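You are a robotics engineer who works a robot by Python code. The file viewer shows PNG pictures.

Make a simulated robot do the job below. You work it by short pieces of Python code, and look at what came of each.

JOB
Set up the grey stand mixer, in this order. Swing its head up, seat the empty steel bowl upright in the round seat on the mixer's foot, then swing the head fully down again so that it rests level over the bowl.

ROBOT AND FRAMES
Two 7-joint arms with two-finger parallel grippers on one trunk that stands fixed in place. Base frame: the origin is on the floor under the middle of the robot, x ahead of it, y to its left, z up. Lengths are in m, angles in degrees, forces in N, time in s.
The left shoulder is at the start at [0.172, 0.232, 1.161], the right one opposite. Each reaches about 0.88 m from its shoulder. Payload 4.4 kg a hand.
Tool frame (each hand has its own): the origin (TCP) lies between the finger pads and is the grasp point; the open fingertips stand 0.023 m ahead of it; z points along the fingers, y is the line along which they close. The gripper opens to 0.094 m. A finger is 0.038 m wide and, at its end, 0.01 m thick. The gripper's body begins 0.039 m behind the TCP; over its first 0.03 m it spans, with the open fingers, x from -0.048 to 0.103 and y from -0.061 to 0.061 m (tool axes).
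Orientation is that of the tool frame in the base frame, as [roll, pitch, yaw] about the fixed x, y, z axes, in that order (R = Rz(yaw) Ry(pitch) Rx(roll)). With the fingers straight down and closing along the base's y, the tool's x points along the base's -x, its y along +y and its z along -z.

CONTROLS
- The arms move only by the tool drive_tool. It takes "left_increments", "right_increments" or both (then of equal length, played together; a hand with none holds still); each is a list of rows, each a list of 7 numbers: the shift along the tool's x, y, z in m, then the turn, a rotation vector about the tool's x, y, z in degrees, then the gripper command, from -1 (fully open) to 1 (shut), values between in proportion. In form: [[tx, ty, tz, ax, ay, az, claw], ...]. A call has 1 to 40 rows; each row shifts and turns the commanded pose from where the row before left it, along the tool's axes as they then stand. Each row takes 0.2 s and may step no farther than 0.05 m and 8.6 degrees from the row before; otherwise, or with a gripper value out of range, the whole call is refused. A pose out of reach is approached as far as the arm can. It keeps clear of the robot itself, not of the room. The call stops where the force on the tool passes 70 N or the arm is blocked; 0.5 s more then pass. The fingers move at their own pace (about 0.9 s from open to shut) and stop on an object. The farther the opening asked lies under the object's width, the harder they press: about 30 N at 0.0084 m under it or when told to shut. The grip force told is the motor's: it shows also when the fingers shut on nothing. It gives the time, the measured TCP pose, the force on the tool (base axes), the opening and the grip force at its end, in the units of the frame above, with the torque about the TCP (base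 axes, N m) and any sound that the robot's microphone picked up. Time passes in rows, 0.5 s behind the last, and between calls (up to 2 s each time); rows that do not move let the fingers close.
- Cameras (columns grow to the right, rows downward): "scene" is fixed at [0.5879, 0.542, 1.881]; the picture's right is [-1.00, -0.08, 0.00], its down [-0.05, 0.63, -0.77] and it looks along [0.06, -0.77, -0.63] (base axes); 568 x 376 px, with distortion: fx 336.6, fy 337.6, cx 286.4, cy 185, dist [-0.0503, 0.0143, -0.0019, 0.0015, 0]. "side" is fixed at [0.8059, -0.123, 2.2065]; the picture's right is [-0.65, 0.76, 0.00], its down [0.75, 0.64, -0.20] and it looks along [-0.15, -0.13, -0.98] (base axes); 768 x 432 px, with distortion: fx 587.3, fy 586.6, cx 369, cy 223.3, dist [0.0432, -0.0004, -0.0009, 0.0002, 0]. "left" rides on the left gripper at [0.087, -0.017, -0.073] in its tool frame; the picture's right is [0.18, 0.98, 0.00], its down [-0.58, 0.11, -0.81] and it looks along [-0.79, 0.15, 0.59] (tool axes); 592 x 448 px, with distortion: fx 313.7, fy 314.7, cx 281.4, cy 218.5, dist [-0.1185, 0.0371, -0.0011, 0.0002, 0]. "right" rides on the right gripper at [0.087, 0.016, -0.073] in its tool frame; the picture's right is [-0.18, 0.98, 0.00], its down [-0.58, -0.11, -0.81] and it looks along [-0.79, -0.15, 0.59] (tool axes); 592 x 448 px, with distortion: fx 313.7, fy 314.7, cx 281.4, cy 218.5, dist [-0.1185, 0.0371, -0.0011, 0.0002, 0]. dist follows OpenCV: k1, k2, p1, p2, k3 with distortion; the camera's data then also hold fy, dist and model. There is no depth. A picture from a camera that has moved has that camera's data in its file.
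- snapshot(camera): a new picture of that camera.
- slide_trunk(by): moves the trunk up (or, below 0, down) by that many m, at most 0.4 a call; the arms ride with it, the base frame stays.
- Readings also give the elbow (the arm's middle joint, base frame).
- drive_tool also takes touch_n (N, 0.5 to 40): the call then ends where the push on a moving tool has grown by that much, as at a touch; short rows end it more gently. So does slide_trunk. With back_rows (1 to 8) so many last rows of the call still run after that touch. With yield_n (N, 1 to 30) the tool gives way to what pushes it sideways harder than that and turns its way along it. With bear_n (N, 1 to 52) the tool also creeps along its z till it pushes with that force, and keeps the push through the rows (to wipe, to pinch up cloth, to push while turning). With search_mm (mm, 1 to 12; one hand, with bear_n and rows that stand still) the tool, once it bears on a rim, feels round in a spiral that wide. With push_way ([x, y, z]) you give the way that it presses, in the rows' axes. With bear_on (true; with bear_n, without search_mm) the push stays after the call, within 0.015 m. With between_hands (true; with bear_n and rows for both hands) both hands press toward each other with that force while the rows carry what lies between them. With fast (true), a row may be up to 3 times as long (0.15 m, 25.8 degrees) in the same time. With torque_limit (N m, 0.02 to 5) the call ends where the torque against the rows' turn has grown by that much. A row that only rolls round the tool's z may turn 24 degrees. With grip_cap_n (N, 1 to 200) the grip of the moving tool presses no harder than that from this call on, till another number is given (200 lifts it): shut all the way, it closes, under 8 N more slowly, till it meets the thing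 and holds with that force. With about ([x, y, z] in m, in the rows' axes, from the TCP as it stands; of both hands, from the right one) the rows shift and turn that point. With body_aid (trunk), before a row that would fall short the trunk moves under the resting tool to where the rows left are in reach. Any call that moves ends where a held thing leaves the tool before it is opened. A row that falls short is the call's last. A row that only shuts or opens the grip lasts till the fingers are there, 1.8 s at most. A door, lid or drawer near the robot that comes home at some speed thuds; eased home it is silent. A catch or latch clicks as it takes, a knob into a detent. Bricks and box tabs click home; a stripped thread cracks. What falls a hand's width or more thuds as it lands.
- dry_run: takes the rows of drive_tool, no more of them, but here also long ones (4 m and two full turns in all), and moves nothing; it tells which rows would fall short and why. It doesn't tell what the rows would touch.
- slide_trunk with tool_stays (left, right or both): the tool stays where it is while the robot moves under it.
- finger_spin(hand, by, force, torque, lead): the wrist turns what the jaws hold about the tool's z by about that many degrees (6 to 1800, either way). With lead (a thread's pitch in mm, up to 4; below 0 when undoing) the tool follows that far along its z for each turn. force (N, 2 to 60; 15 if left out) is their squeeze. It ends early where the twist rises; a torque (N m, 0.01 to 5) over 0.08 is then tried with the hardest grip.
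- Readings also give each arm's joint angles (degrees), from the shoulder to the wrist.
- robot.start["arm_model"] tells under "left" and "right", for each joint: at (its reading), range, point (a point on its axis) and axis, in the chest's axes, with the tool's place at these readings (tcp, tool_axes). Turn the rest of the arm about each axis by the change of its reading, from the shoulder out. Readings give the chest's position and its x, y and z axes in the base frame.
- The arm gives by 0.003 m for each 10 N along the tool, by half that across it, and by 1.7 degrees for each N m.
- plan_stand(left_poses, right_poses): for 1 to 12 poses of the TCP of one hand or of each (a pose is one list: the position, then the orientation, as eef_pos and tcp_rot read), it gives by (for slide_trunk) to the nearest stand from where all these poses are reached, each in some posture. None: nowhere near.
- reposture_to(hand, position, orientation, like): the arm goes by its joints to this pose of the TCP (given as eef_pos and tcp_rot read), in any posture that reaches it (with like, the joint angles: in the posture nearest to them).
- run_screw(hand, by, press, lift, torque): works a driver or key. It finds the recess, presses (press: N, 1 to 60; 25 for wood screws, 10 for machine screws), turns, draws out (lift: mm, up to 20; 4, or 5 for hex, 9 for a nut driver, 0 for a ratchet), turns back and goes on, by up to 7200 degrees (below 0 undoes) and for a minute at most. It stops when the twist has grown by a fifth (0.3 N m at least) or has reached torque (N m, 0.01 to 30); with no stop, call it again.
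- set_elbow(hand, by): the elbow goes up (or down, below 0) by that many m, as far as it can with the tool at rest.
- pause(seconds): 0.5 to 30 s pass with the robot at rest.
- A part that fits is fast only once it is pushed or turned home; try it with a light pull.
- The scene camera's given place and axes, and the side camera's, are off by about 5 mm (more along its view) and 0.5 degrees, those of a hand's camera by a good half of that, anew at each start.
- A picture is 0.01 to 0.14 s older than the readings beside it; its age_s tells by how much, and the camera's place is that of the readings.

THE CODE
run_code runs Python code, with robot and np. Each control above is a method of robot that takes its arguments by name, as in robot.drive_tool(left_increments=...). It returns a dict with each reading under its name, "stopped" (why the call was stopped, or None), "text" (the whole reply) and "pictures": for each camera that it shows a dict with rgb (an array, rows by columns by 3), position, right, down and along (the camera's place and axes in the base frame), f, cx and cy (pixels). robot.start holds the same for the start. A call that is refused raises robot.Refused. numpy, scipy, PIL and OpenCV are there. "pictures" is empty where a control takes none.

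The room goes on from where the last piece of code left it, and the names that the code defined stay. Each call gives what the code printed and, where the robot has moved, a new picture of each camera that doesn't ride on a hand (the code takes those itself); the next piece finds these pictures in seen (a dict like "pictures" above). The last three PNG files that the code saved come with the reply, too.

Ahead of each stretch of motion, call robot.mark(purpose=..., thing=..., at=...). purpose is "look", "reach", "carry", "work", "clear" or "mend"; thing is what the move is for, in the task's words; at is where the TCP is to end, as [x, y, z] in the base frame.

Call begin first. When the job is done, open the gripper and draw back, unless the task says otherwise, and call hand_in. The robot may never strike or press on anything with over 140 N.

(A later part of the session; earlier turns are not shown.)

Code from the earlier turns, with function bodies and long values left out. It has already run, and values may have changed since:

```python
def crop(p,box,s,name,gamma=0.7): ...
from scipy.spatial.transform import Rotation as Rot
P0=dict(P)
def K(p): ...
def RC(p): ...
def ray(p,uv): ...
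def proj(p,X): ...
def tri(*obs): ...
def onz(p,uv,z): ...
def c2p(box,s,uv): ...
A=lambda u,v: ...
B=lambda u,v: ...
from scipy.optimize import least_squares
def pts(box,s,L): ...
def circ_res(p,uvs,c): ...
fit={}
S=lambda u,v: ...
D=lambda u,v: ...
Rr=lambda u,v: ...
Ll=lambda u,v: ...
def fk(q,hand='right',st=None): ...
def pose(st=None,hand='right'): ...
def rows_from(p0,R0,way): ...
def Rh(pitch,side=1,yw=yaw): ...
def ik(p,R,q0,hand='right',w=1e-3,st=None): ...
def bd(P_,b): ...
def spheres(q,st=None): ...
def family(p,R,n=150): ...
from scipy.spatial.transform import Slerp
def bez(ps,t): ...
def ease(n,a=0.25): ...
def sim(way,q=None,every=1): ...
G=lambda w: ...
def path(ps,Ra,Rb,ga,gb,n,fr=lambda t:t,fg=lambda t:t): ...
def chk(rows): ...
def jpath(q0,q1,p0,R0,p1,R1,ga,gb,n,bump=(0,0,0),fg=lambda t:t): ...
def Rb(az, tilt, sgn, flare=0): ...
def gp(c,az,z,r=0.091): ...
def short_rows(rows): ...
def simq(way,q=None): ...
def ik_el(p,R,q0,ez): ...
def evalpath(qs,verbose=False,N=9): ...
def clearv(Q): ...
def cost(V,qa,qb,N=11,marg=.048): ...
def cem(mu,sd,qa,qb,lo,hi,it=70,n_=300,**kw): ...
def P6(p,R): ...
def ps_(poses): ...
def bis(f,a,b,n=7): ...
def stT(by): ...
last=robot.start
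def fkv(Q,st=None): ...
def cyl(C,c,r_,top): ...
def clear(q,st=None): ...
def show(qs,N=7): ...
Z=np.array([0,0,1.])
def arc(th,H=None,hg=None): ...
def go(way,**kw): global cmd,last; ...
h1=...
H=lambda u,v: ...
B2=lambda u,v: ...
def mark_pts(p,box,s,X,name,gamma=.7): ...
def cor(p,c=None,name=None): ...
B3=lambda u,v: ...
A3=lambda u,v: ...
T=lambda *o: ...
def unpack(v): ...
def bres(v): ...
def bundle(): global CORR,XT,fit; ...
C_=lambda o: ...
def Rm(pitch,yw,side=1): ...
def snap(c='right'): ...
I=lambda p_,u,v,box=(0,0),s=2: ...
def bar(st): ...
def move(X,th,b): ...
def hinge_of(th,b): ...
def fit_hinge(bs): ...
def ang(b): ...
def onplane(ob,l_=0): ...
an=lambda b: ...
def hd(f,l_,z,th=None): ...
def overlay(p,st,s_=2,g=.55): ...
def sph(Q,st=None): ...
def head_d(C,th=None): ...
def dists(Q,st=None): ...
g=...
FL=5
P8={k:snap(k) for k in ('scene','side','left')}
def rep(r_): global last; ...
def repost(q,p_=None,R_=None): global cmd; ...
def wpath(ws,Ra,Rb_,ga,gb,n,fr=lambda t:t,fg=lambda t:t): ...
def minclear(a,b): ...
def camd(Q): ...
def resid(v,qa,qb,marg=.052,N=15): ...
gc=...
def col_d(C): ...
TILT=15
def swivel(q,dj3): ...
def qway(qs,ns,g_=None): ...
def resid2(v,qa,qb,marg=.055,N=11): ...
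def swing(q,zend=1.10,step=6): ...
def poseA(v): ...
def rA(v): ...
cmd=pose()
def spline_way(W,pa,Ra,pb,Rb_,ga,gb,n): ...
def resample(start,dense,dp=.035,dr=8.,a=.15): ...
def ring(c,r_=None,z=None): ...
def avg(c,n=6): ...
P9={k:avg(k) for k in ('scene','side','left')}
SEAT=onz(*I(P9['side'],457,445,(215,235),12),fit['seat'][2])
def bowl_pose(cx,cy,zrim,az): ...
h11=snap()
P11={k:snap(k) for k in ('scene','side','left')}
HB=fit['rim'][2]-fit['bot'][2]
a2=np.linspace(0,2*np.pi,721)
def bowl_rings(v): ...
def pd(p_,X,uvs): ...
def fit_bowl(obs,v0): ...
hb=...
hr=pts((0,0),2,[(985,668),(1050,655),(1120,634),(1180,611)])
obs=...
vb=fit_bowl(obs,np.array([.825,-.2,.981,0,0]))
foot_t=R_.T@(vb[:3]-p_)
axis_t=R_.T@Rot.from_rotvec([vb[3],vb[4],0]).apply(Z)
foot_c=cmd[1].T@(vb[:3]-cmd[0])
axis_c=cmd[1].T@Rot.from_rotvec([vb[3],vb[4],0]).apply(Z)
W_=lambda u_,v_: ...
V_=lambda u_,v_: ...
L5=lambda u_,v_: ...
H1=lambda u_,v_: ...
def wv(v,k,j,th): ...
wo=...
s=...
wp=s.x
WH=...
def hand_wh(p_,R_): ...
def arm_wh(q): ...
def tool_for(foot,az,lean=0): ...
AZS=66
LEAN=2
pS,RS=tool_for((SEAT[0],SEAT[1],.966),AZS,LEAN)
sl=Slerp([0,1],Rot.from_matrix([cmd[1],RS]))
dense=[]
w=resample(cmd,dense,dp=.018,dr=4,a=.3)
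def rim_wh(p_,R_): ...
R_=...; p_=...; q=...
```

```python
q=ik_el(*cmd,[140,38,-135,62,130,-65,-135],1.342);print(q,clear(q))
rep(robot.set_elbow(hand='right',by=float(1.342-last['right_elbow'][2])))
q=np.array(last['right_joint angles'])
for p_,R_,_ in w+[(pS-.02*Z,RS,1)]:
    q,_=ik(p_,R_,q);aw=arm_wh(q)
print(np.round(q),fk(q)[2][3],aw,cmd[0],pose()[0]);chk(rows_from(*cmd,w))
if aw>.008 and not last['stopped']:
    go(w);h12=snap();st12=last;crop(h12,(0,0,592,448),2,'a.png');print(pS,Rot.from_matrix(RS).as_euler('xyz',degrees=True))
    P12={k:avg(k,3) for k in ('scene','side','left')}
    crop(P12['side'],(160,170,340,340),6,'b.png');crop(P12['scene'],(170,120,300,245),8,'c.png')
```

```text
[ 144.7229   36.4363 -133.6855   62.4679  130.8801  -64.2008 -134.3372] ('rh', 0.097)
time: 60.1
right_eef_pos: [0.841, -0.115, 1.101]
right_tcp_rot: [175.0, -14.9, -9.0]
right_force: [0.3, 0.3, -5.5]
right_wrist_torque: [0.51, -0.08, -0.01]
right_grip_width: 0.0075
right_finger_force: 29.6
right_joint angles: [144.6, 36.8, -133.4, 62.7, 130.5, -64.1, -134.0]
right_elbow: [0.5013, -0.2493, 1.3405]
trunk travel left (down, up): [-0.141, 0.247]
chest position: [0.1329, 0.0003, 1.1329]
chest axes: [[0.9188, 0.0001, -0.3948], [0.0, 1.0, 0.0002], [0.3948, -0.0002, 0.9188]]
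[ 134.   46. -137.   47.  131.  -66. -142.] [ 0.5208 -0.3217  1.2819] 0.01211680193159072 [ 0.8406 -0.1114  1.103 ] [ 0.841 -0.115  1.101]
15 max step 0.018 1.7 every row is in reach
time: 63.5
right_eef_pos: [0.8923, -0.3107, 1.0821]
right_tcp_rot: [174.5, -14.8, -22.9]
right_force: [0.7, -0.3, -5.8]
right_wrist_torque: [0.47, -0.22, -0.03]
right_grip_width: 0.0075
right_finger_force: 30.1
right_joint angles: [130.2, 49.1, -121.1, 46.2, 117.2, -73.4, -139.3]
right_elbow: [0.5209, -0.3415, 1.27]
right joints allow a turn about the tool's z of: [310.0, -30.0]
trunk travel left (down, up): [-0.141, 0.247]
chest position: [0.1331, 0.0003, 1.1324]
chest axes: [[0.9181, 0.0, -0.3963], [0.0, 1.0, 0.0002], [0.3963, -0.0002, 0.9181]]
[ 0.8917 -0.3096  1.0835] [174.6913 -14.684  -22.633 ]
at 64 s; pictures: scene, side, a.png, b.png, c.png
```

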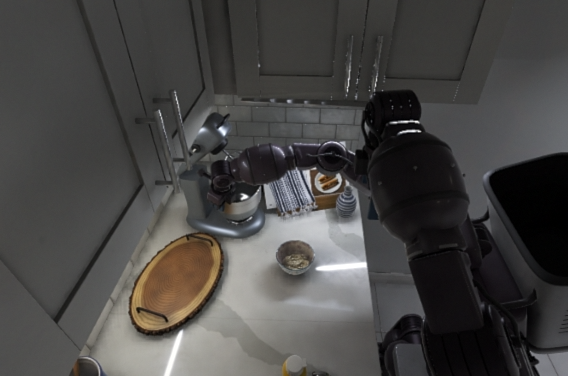

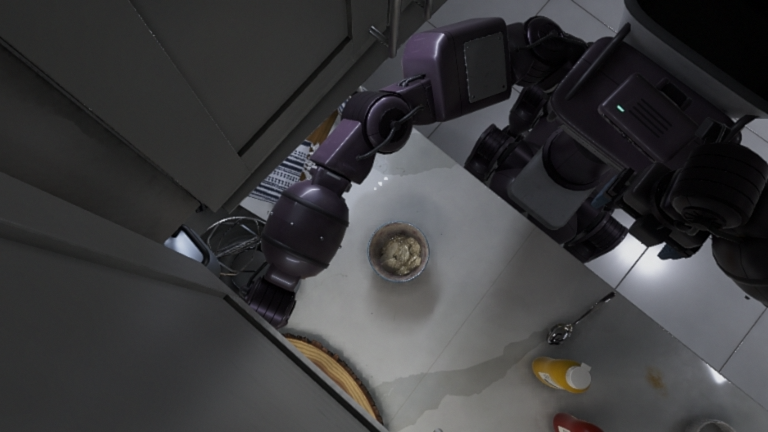

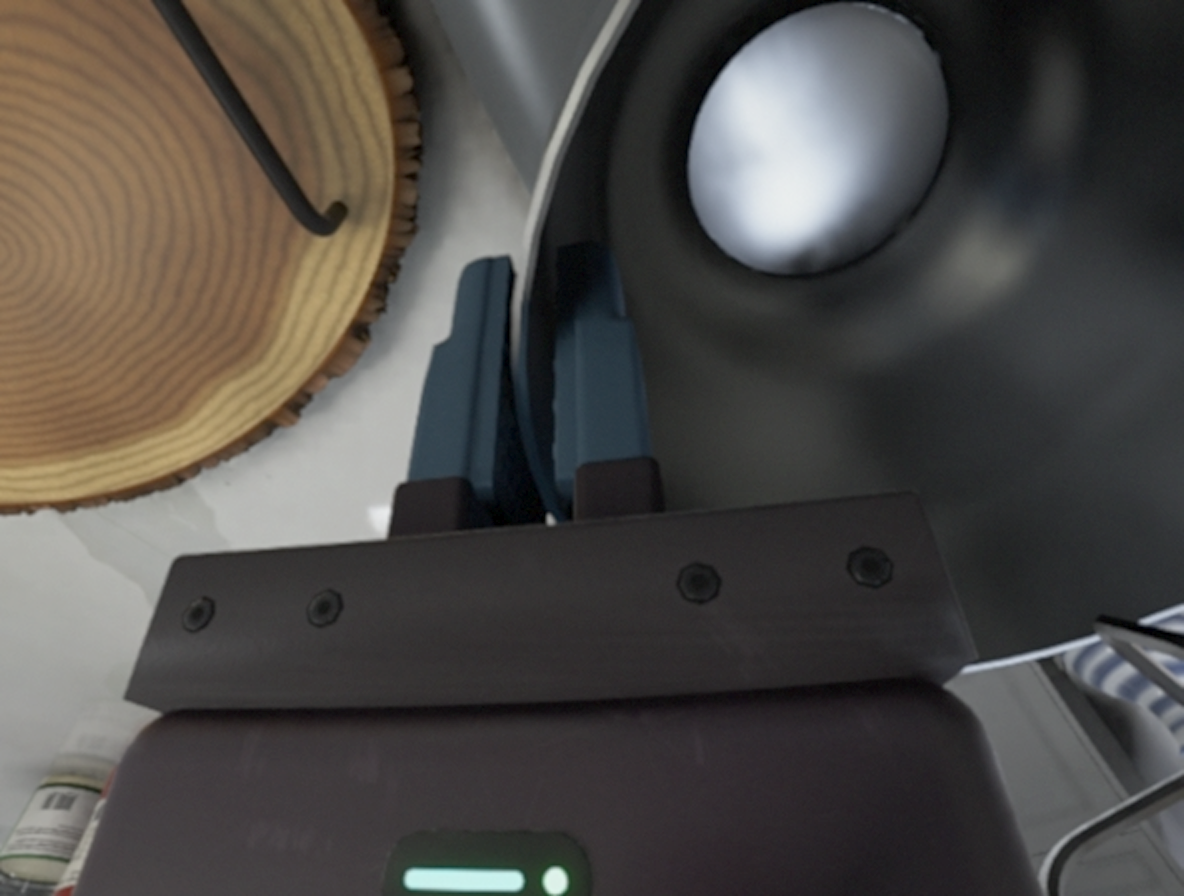

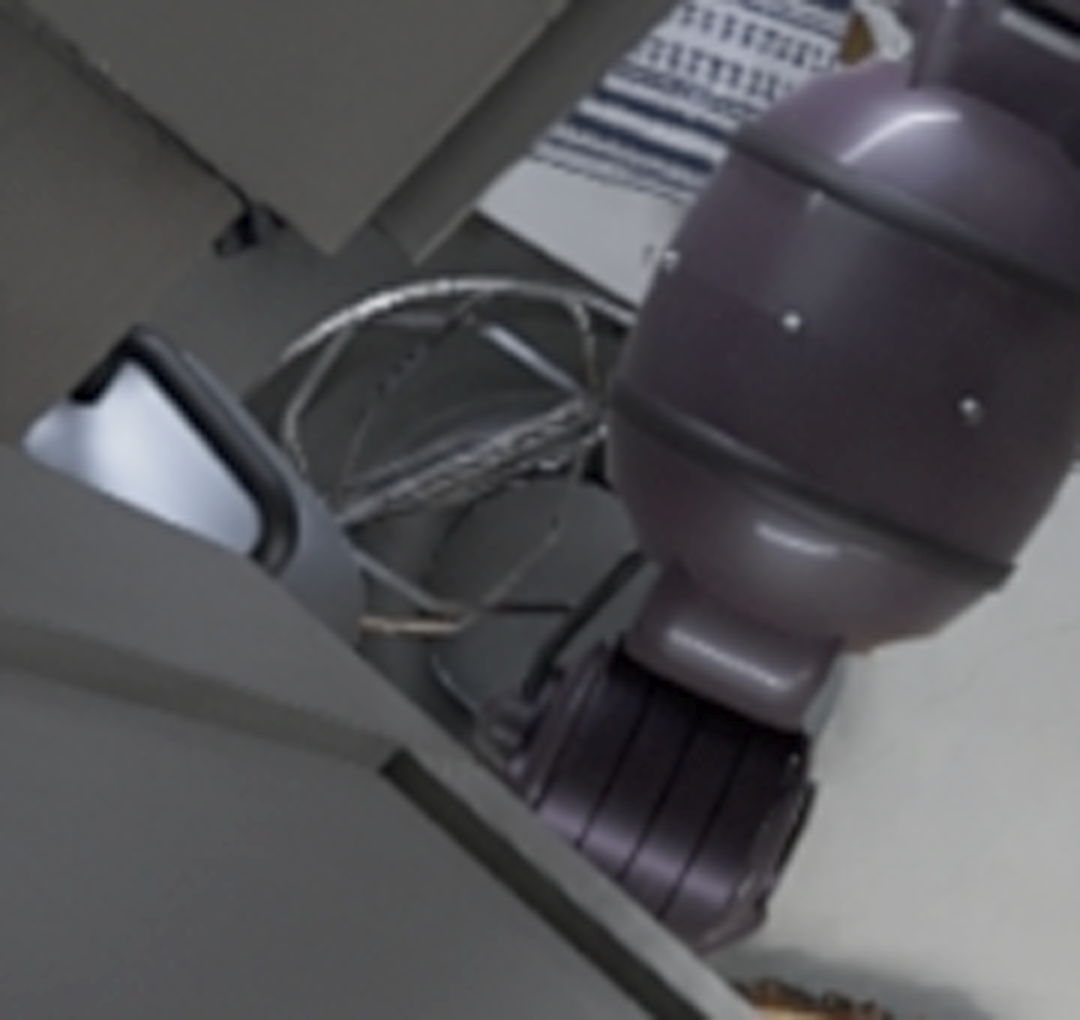

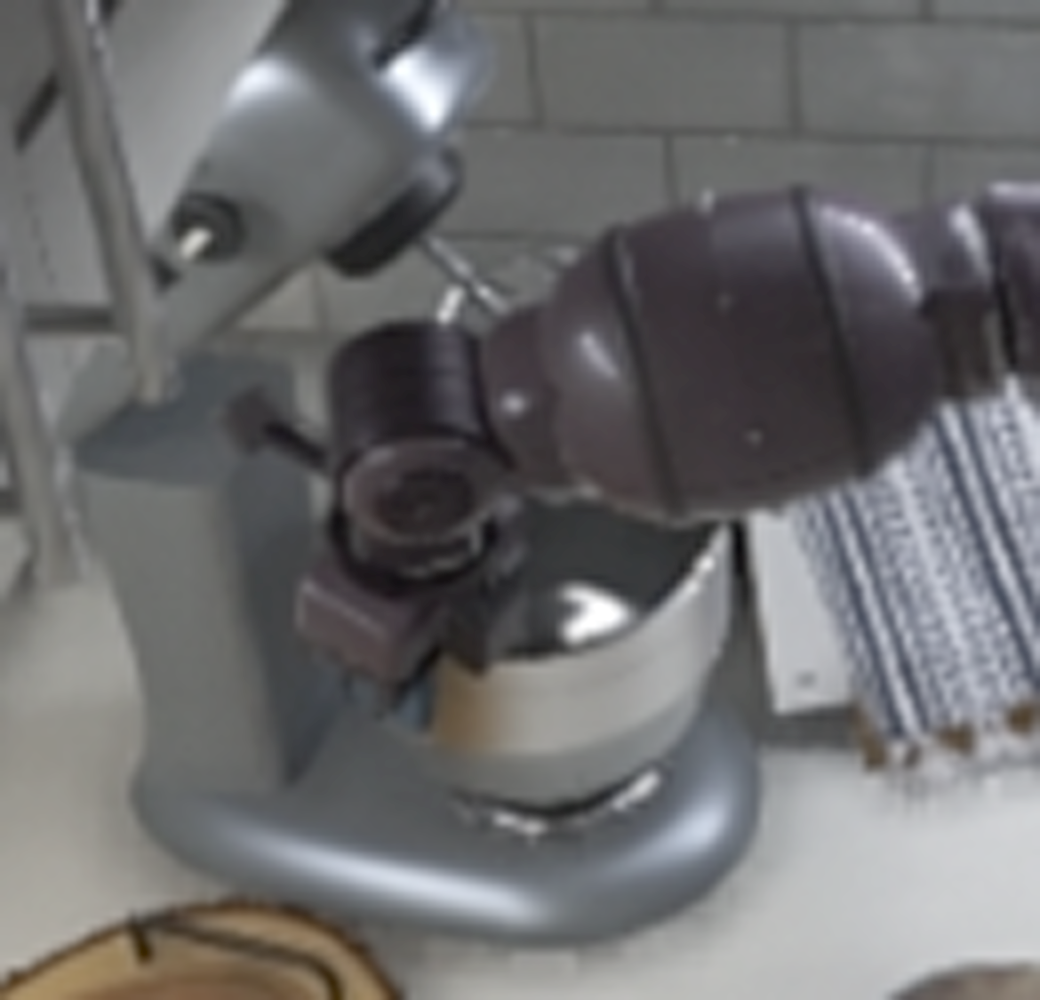

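```python
p_,R_=pose();print('by hand',p_+R_@foot_t,R_@axis_t,SEAT)
hb=pts((0,0),2,[(850,2),(780,20),(718,80),(688,160),(702,228),(745,266),(800,275),(860,257),(920,202),(947,120),(937,55),(900,15)])
obs=[(h12,'bot',hb,1),(h12,'rim',pts((0,0),2,[(985,670),(1050,657),(1180,612)]),2),
(P12['side'],'bot',pts((160,170),6,[(560,476),(490,493),(445,538),(428,600),(440,660),(470,700),(610,488)]),.6),
(P12['side'],'rim',pts((160,170),6,[(285,352),(360,302),(460,279),(560,288),(625,315)]),.6),
(P12['scene'],'rim',pts((170,120),8,[(520,667),(610,647),(690,590),(730,530)]),.8)]
vb2=fit_bowl(obs,np.r_[p_+R_@foot_t,0,0])
mark_pts(cor(P12['side']),(200,205,300,305),10,np.r_[ring(SEAT,.0495),bowl_rings(vb2)['bot'][::24]],'a.png');crop(P12['left'],(0,30,200,260),4.5,'b.png')
```

```text
by hand [ 0.857  -0.3973  0.9659] [0.0054 0.0412 0.9991] [ 0.8556 -0.3972  0.9469]
bowl [ 0.8554 -0.3971  0.9673] [-2.201   0.2363] 1.0366684632313166
at 64 s; pictures: a.png, b.png
```

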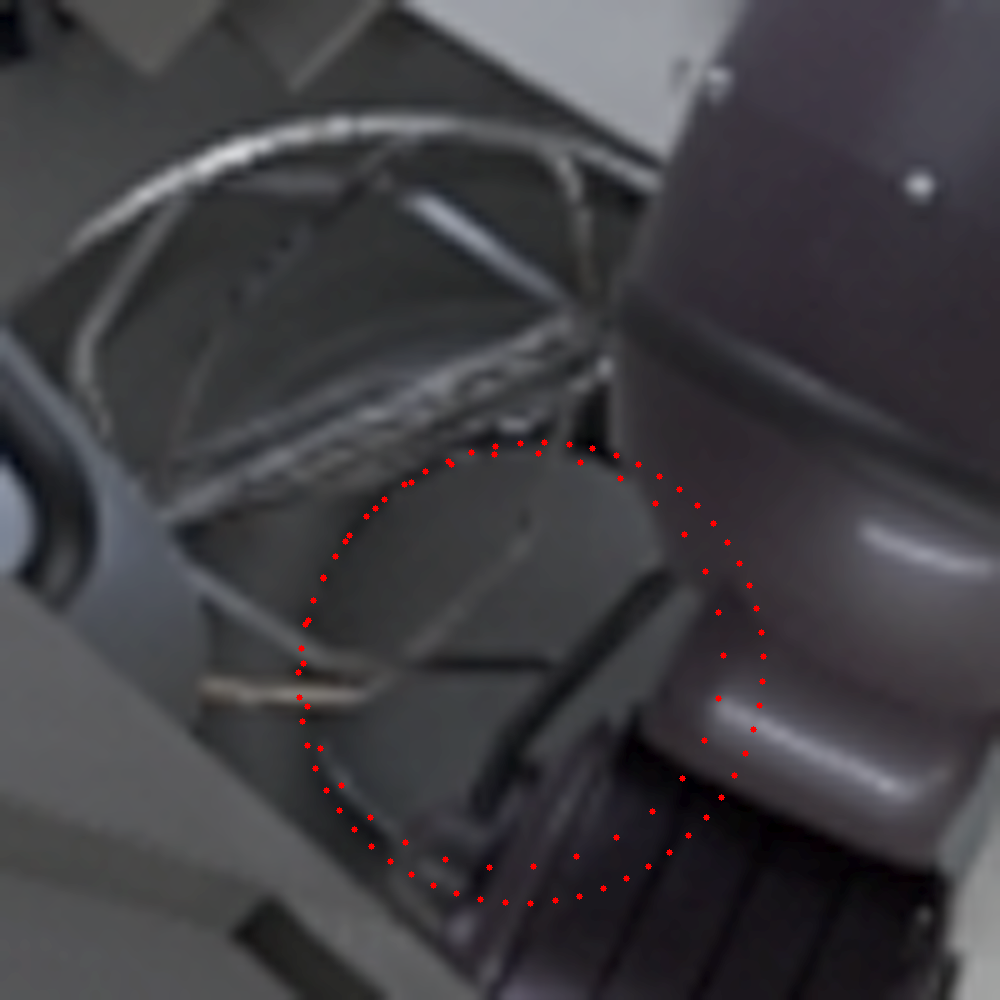

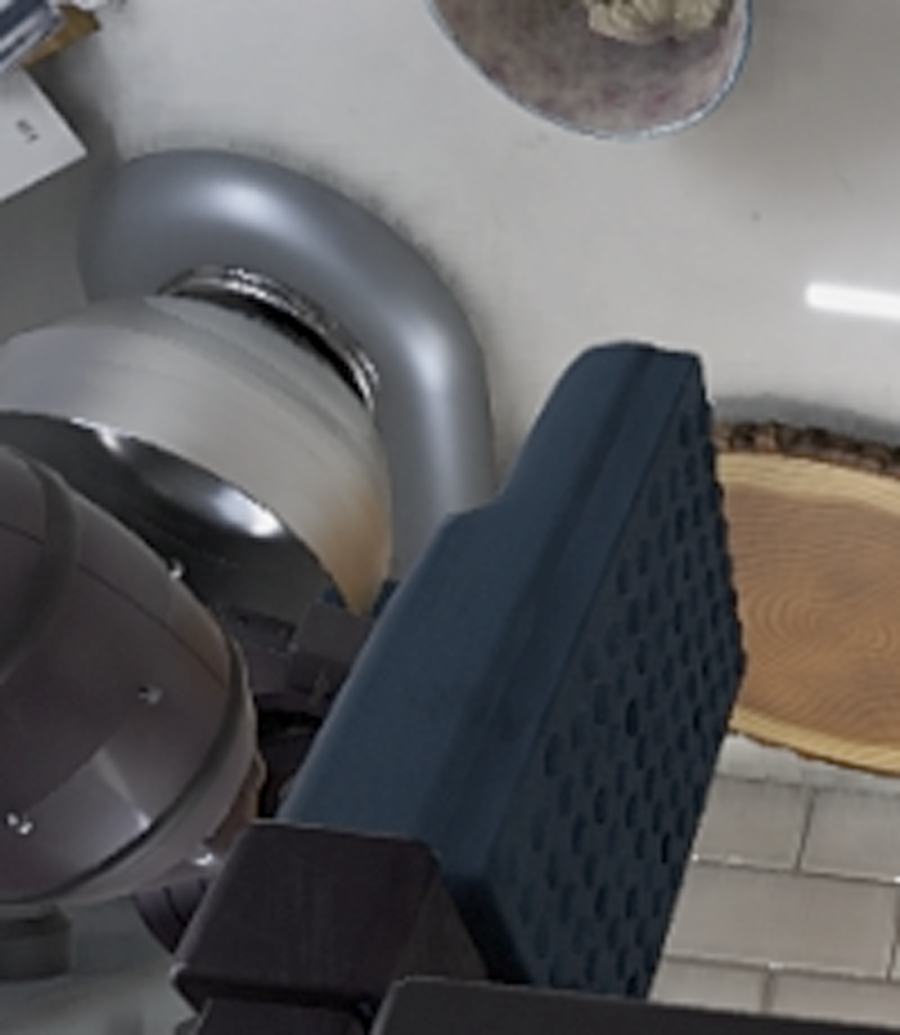

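```python
w=[(pS-d*Z,RS,1) for d in np.cumsum([.003,.004,.003]+[.002]*10)]
go(w,touch_n=4);p_,R_=pose();print('foot',p_+R_@foot_t,R_@axis_t,arm_wh(last['right_joint angles']))
h13=snap();crop(h13,(0,0,592,448),2,'a.png')
P13={k:avg(k,3) for k in ('scene','side','left')};crop(P13['left'],(0,30,200,260),4.5,'b.png');crop(P13['scene'],(170,120,300,245),8,'c.png')
```

```text
time: 65.3
right_eef_pos: [0.8916, -0.3117, 1.0714]
right_tcp_rot: [174.3, -14.7, -22.7]
right_force: [0.9, 1.3, -4.2]
right_wrist_torque: [0.46, -0.19, -0.03]
right_grip_width: 0.0074
right_finger_force: 29.7
right_joint angles: [129.4, 49.3, -120.7, 47.1, 116.4, -72.7, -138.5]
right_elbow: [0.5202, -0.344, 1.2643]
right joints allow a turn about the tool's z of: [310.0, -30.0]
trunk travel left (down, up): [-0.14, 0.248]
chest position: [0.1338, -0.0, 1.1341]
chest axes: [[0.918, 0.0, -0.3966], [0.0, 1.0, 0.0001], [0.3966, -0.0001, 0.918]]
stopped in row 6 (right hand): the force on the tool changed by as much as was asked; the commanded pose now lies on the row's line, as far along as the tool got
foot [ 0.8562 -0.3987  0.9555] [0.0082 0.0437 0.999 ] 0.00625951584041075
at 65 s; pictures: scene, side, a.png, b.png, c.png
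```

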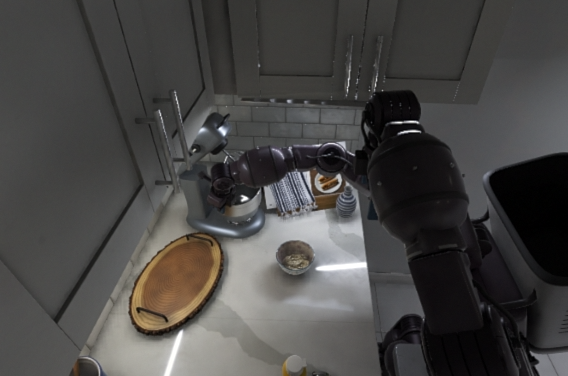

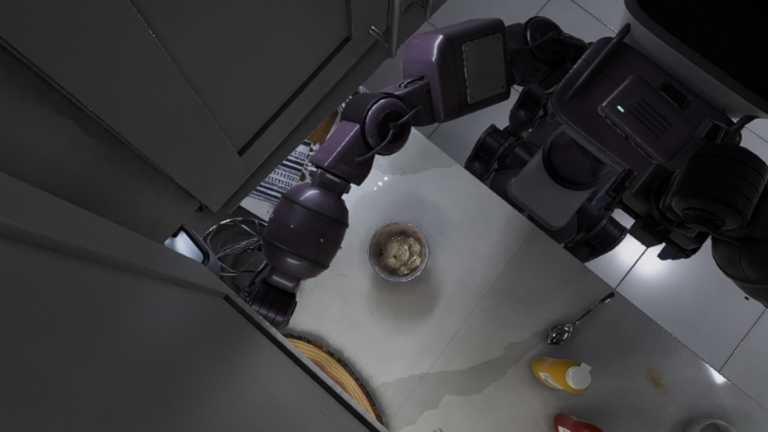

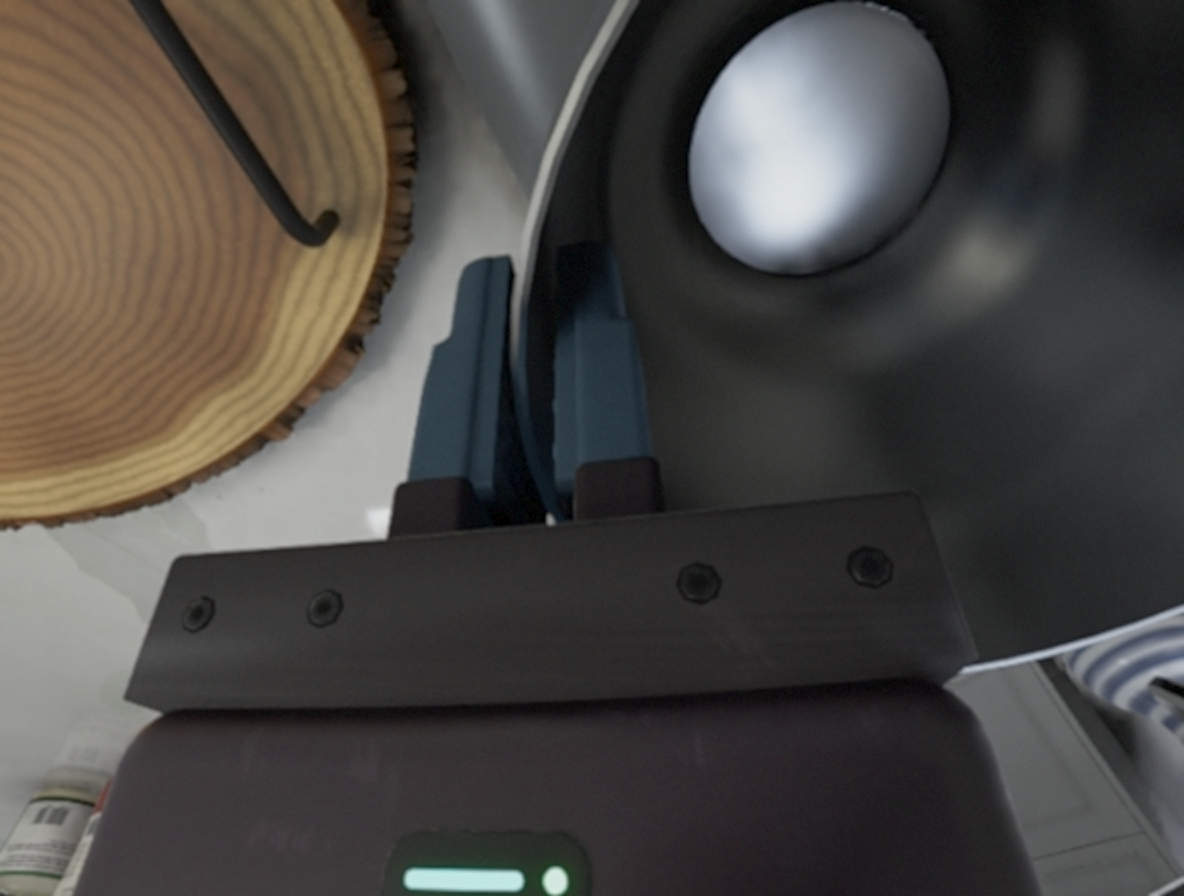

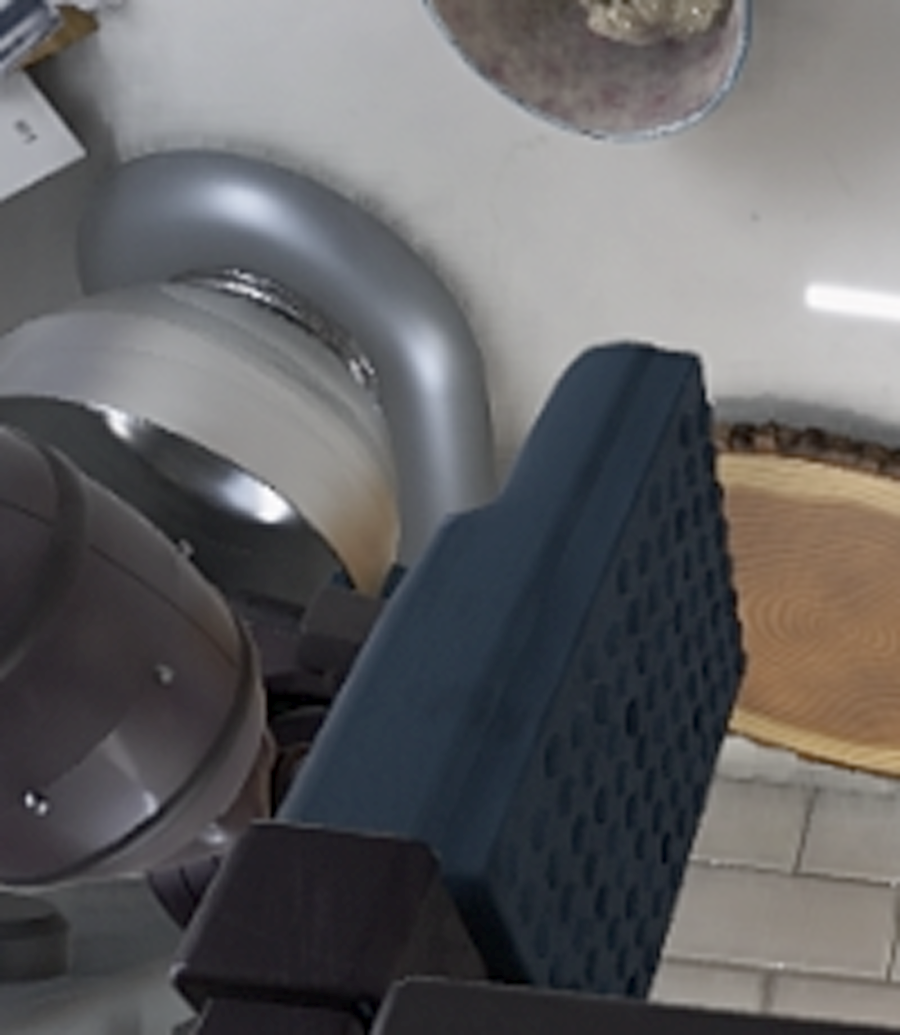

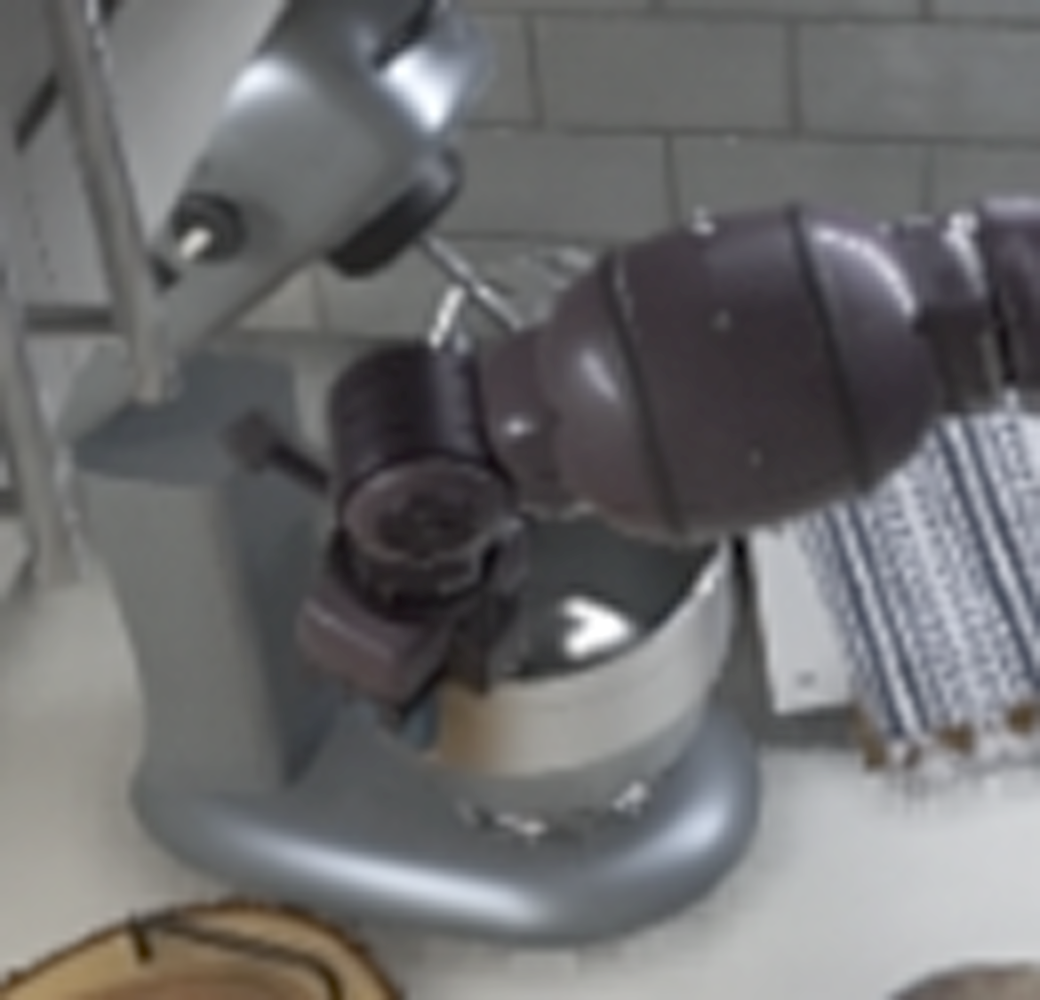

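```python
rep(robot.pause(seconds=1.0))
crop(h1,(0,20,110,190),6,'a.png',.7);crop(P0['left'],(22,80,97,142),13,'b.png',.7)
mark_pts(cor(P13['side']),(200,205,300,305),10,ring(SEAT,.0438,.956)[::2],'c.png')
```

```text
time: 66.3
right_eef_pos: [0.8918, -0.3119, 1.0715]
right_tcp_rot: [174.3, -14.6, -22.7]
right_force: [-0.2, -0.3, -5.3]
right_mean force: [-0.28, -0.09, -4.25]
right_wrist_torque: [0.41, -0.19, -0.01]
right_grip_width: 0.0074
right_finger_force: 30.1
right_joint angles: [129.3, 49.3, -120.6, 47.0, 116.4, -72.7, -138.6]
right_elbow: [0.5202, -0.344, 1.2643]
trunk travel left (down, up): [-0.14, 0.248]
chest position: [0.134, -0.0001, 1.1342]
chest axes: [[0.918, 0.0001, -0.3967], [0.0, 1.0, 0.0002], [0.3967, -0.0002, 0.918]]
at 66 s; pictures: scene, side, a.png, b.png, c.png
```

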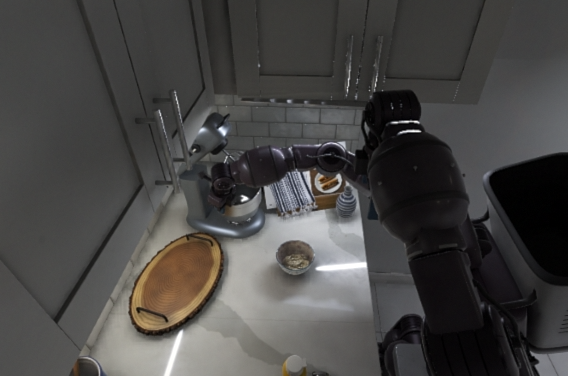

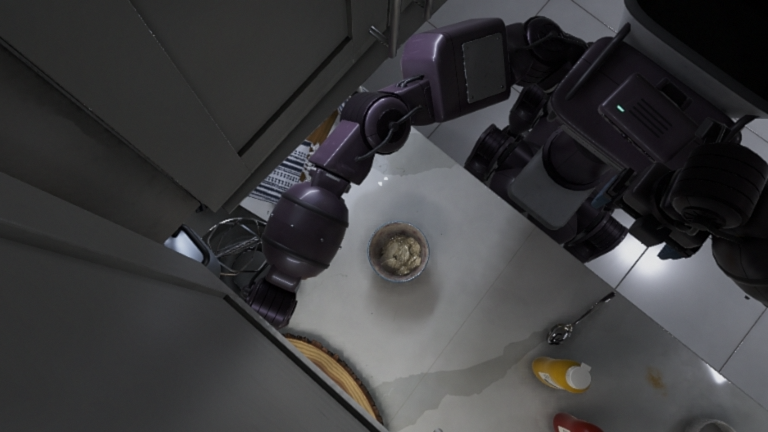

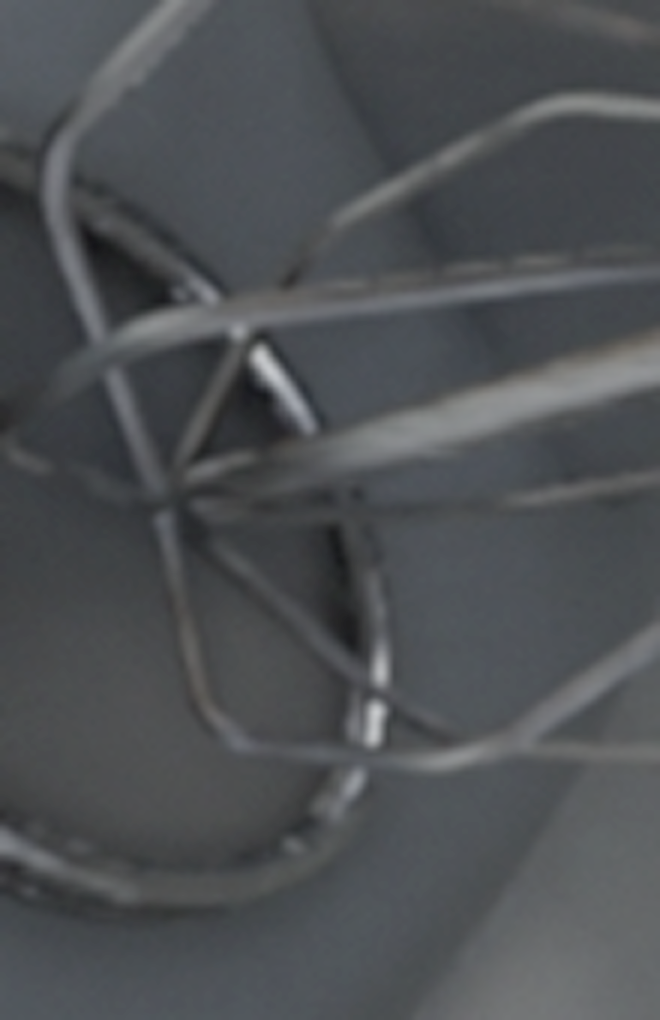

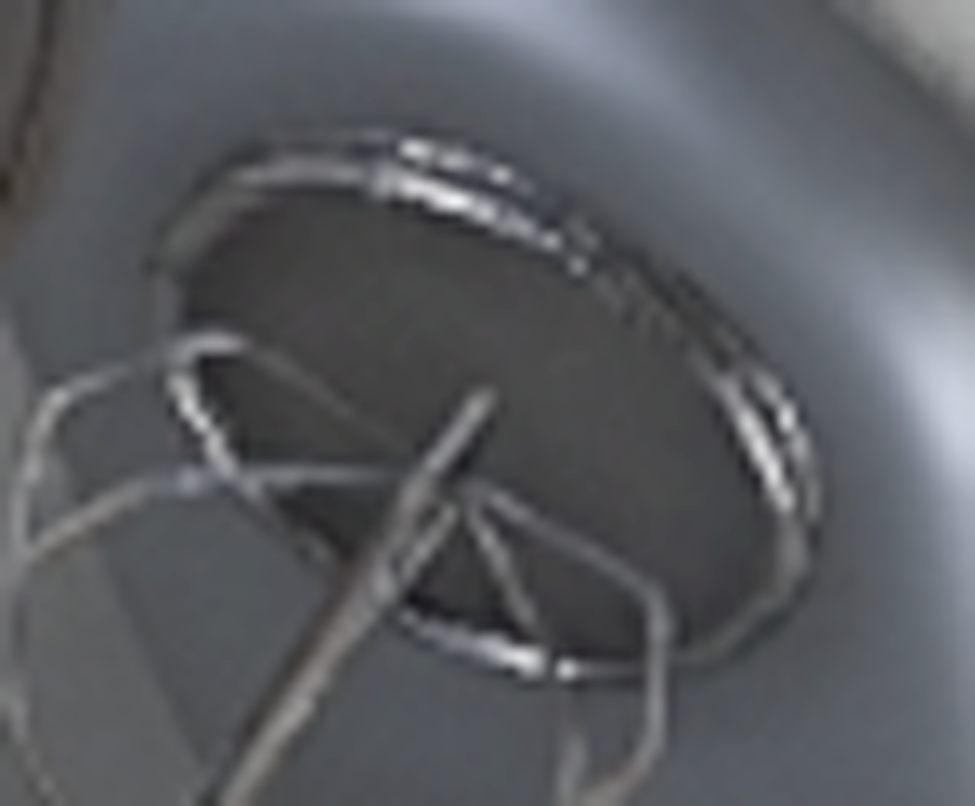

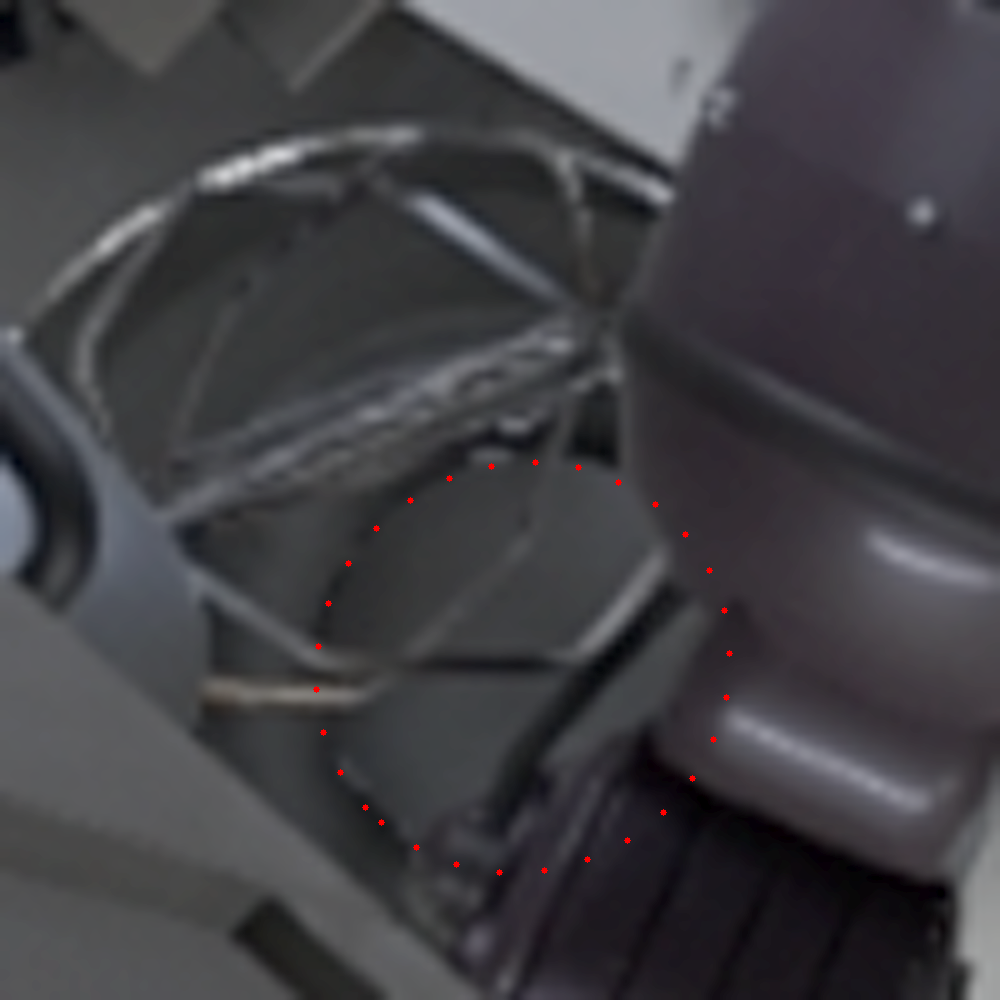

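```python
cmd=(pS-.0107*Z,RS)
robot.mark(purpose='clear',thing="steel bowl",at=[.85,-.24,1.13])
go([(cmd[0],RS,G(x)) for x in (.0075,.011,.0145,.018,.0215,.025,.025)])
h14=snap();crop(h14,(0,0,592,448),2,'a.png')
P14={k:avg(k,3) for k in ('scene','side','left')};crop(P14['scene'],(170,120,300,245),8,'b.png');mark_pts(cor(P14['side']),(200,205,300,305),10,np.r_[ring(SEAT,.0438,.954)[::2],ring(SEAT,.0927,.954+HB)],'c.png')
```

```text
time: 68.8
right_eef_pos: [0.8912, -0.3117, 1.0737]
right_tcp_rot: [174.5, -14.7, -22.7]
right_force: [0.5, 0.8, -0.2]
right_mean force: [-0.03, -0.44, -0.24]
right_wrist_torque: [-0.01, 0.0, 0.0]
right_grip_width: 0.0251
right_finger_force: 0.1
right_joint angles: [129.3, 49.5, -120.2, 47.1, 116.3, -72.9, -138.8]
right_elbow: [0.5169, -0.3449, 1.2693]
right joints allow a turn about the tool's z of: [310.0, -30.0]
trunk travel left (down, up): [-0.14, 0.248]
chest position: [0.1335, 0.0001, 1.1343]
chest axes: [[0.9182, 0.0, -0.3961], [0.0, 1.0, 0.0], [0.3961, 0.0, 0.9182]]
at 69 s; pictures: scene, side, a.png, b.png, c.png
```

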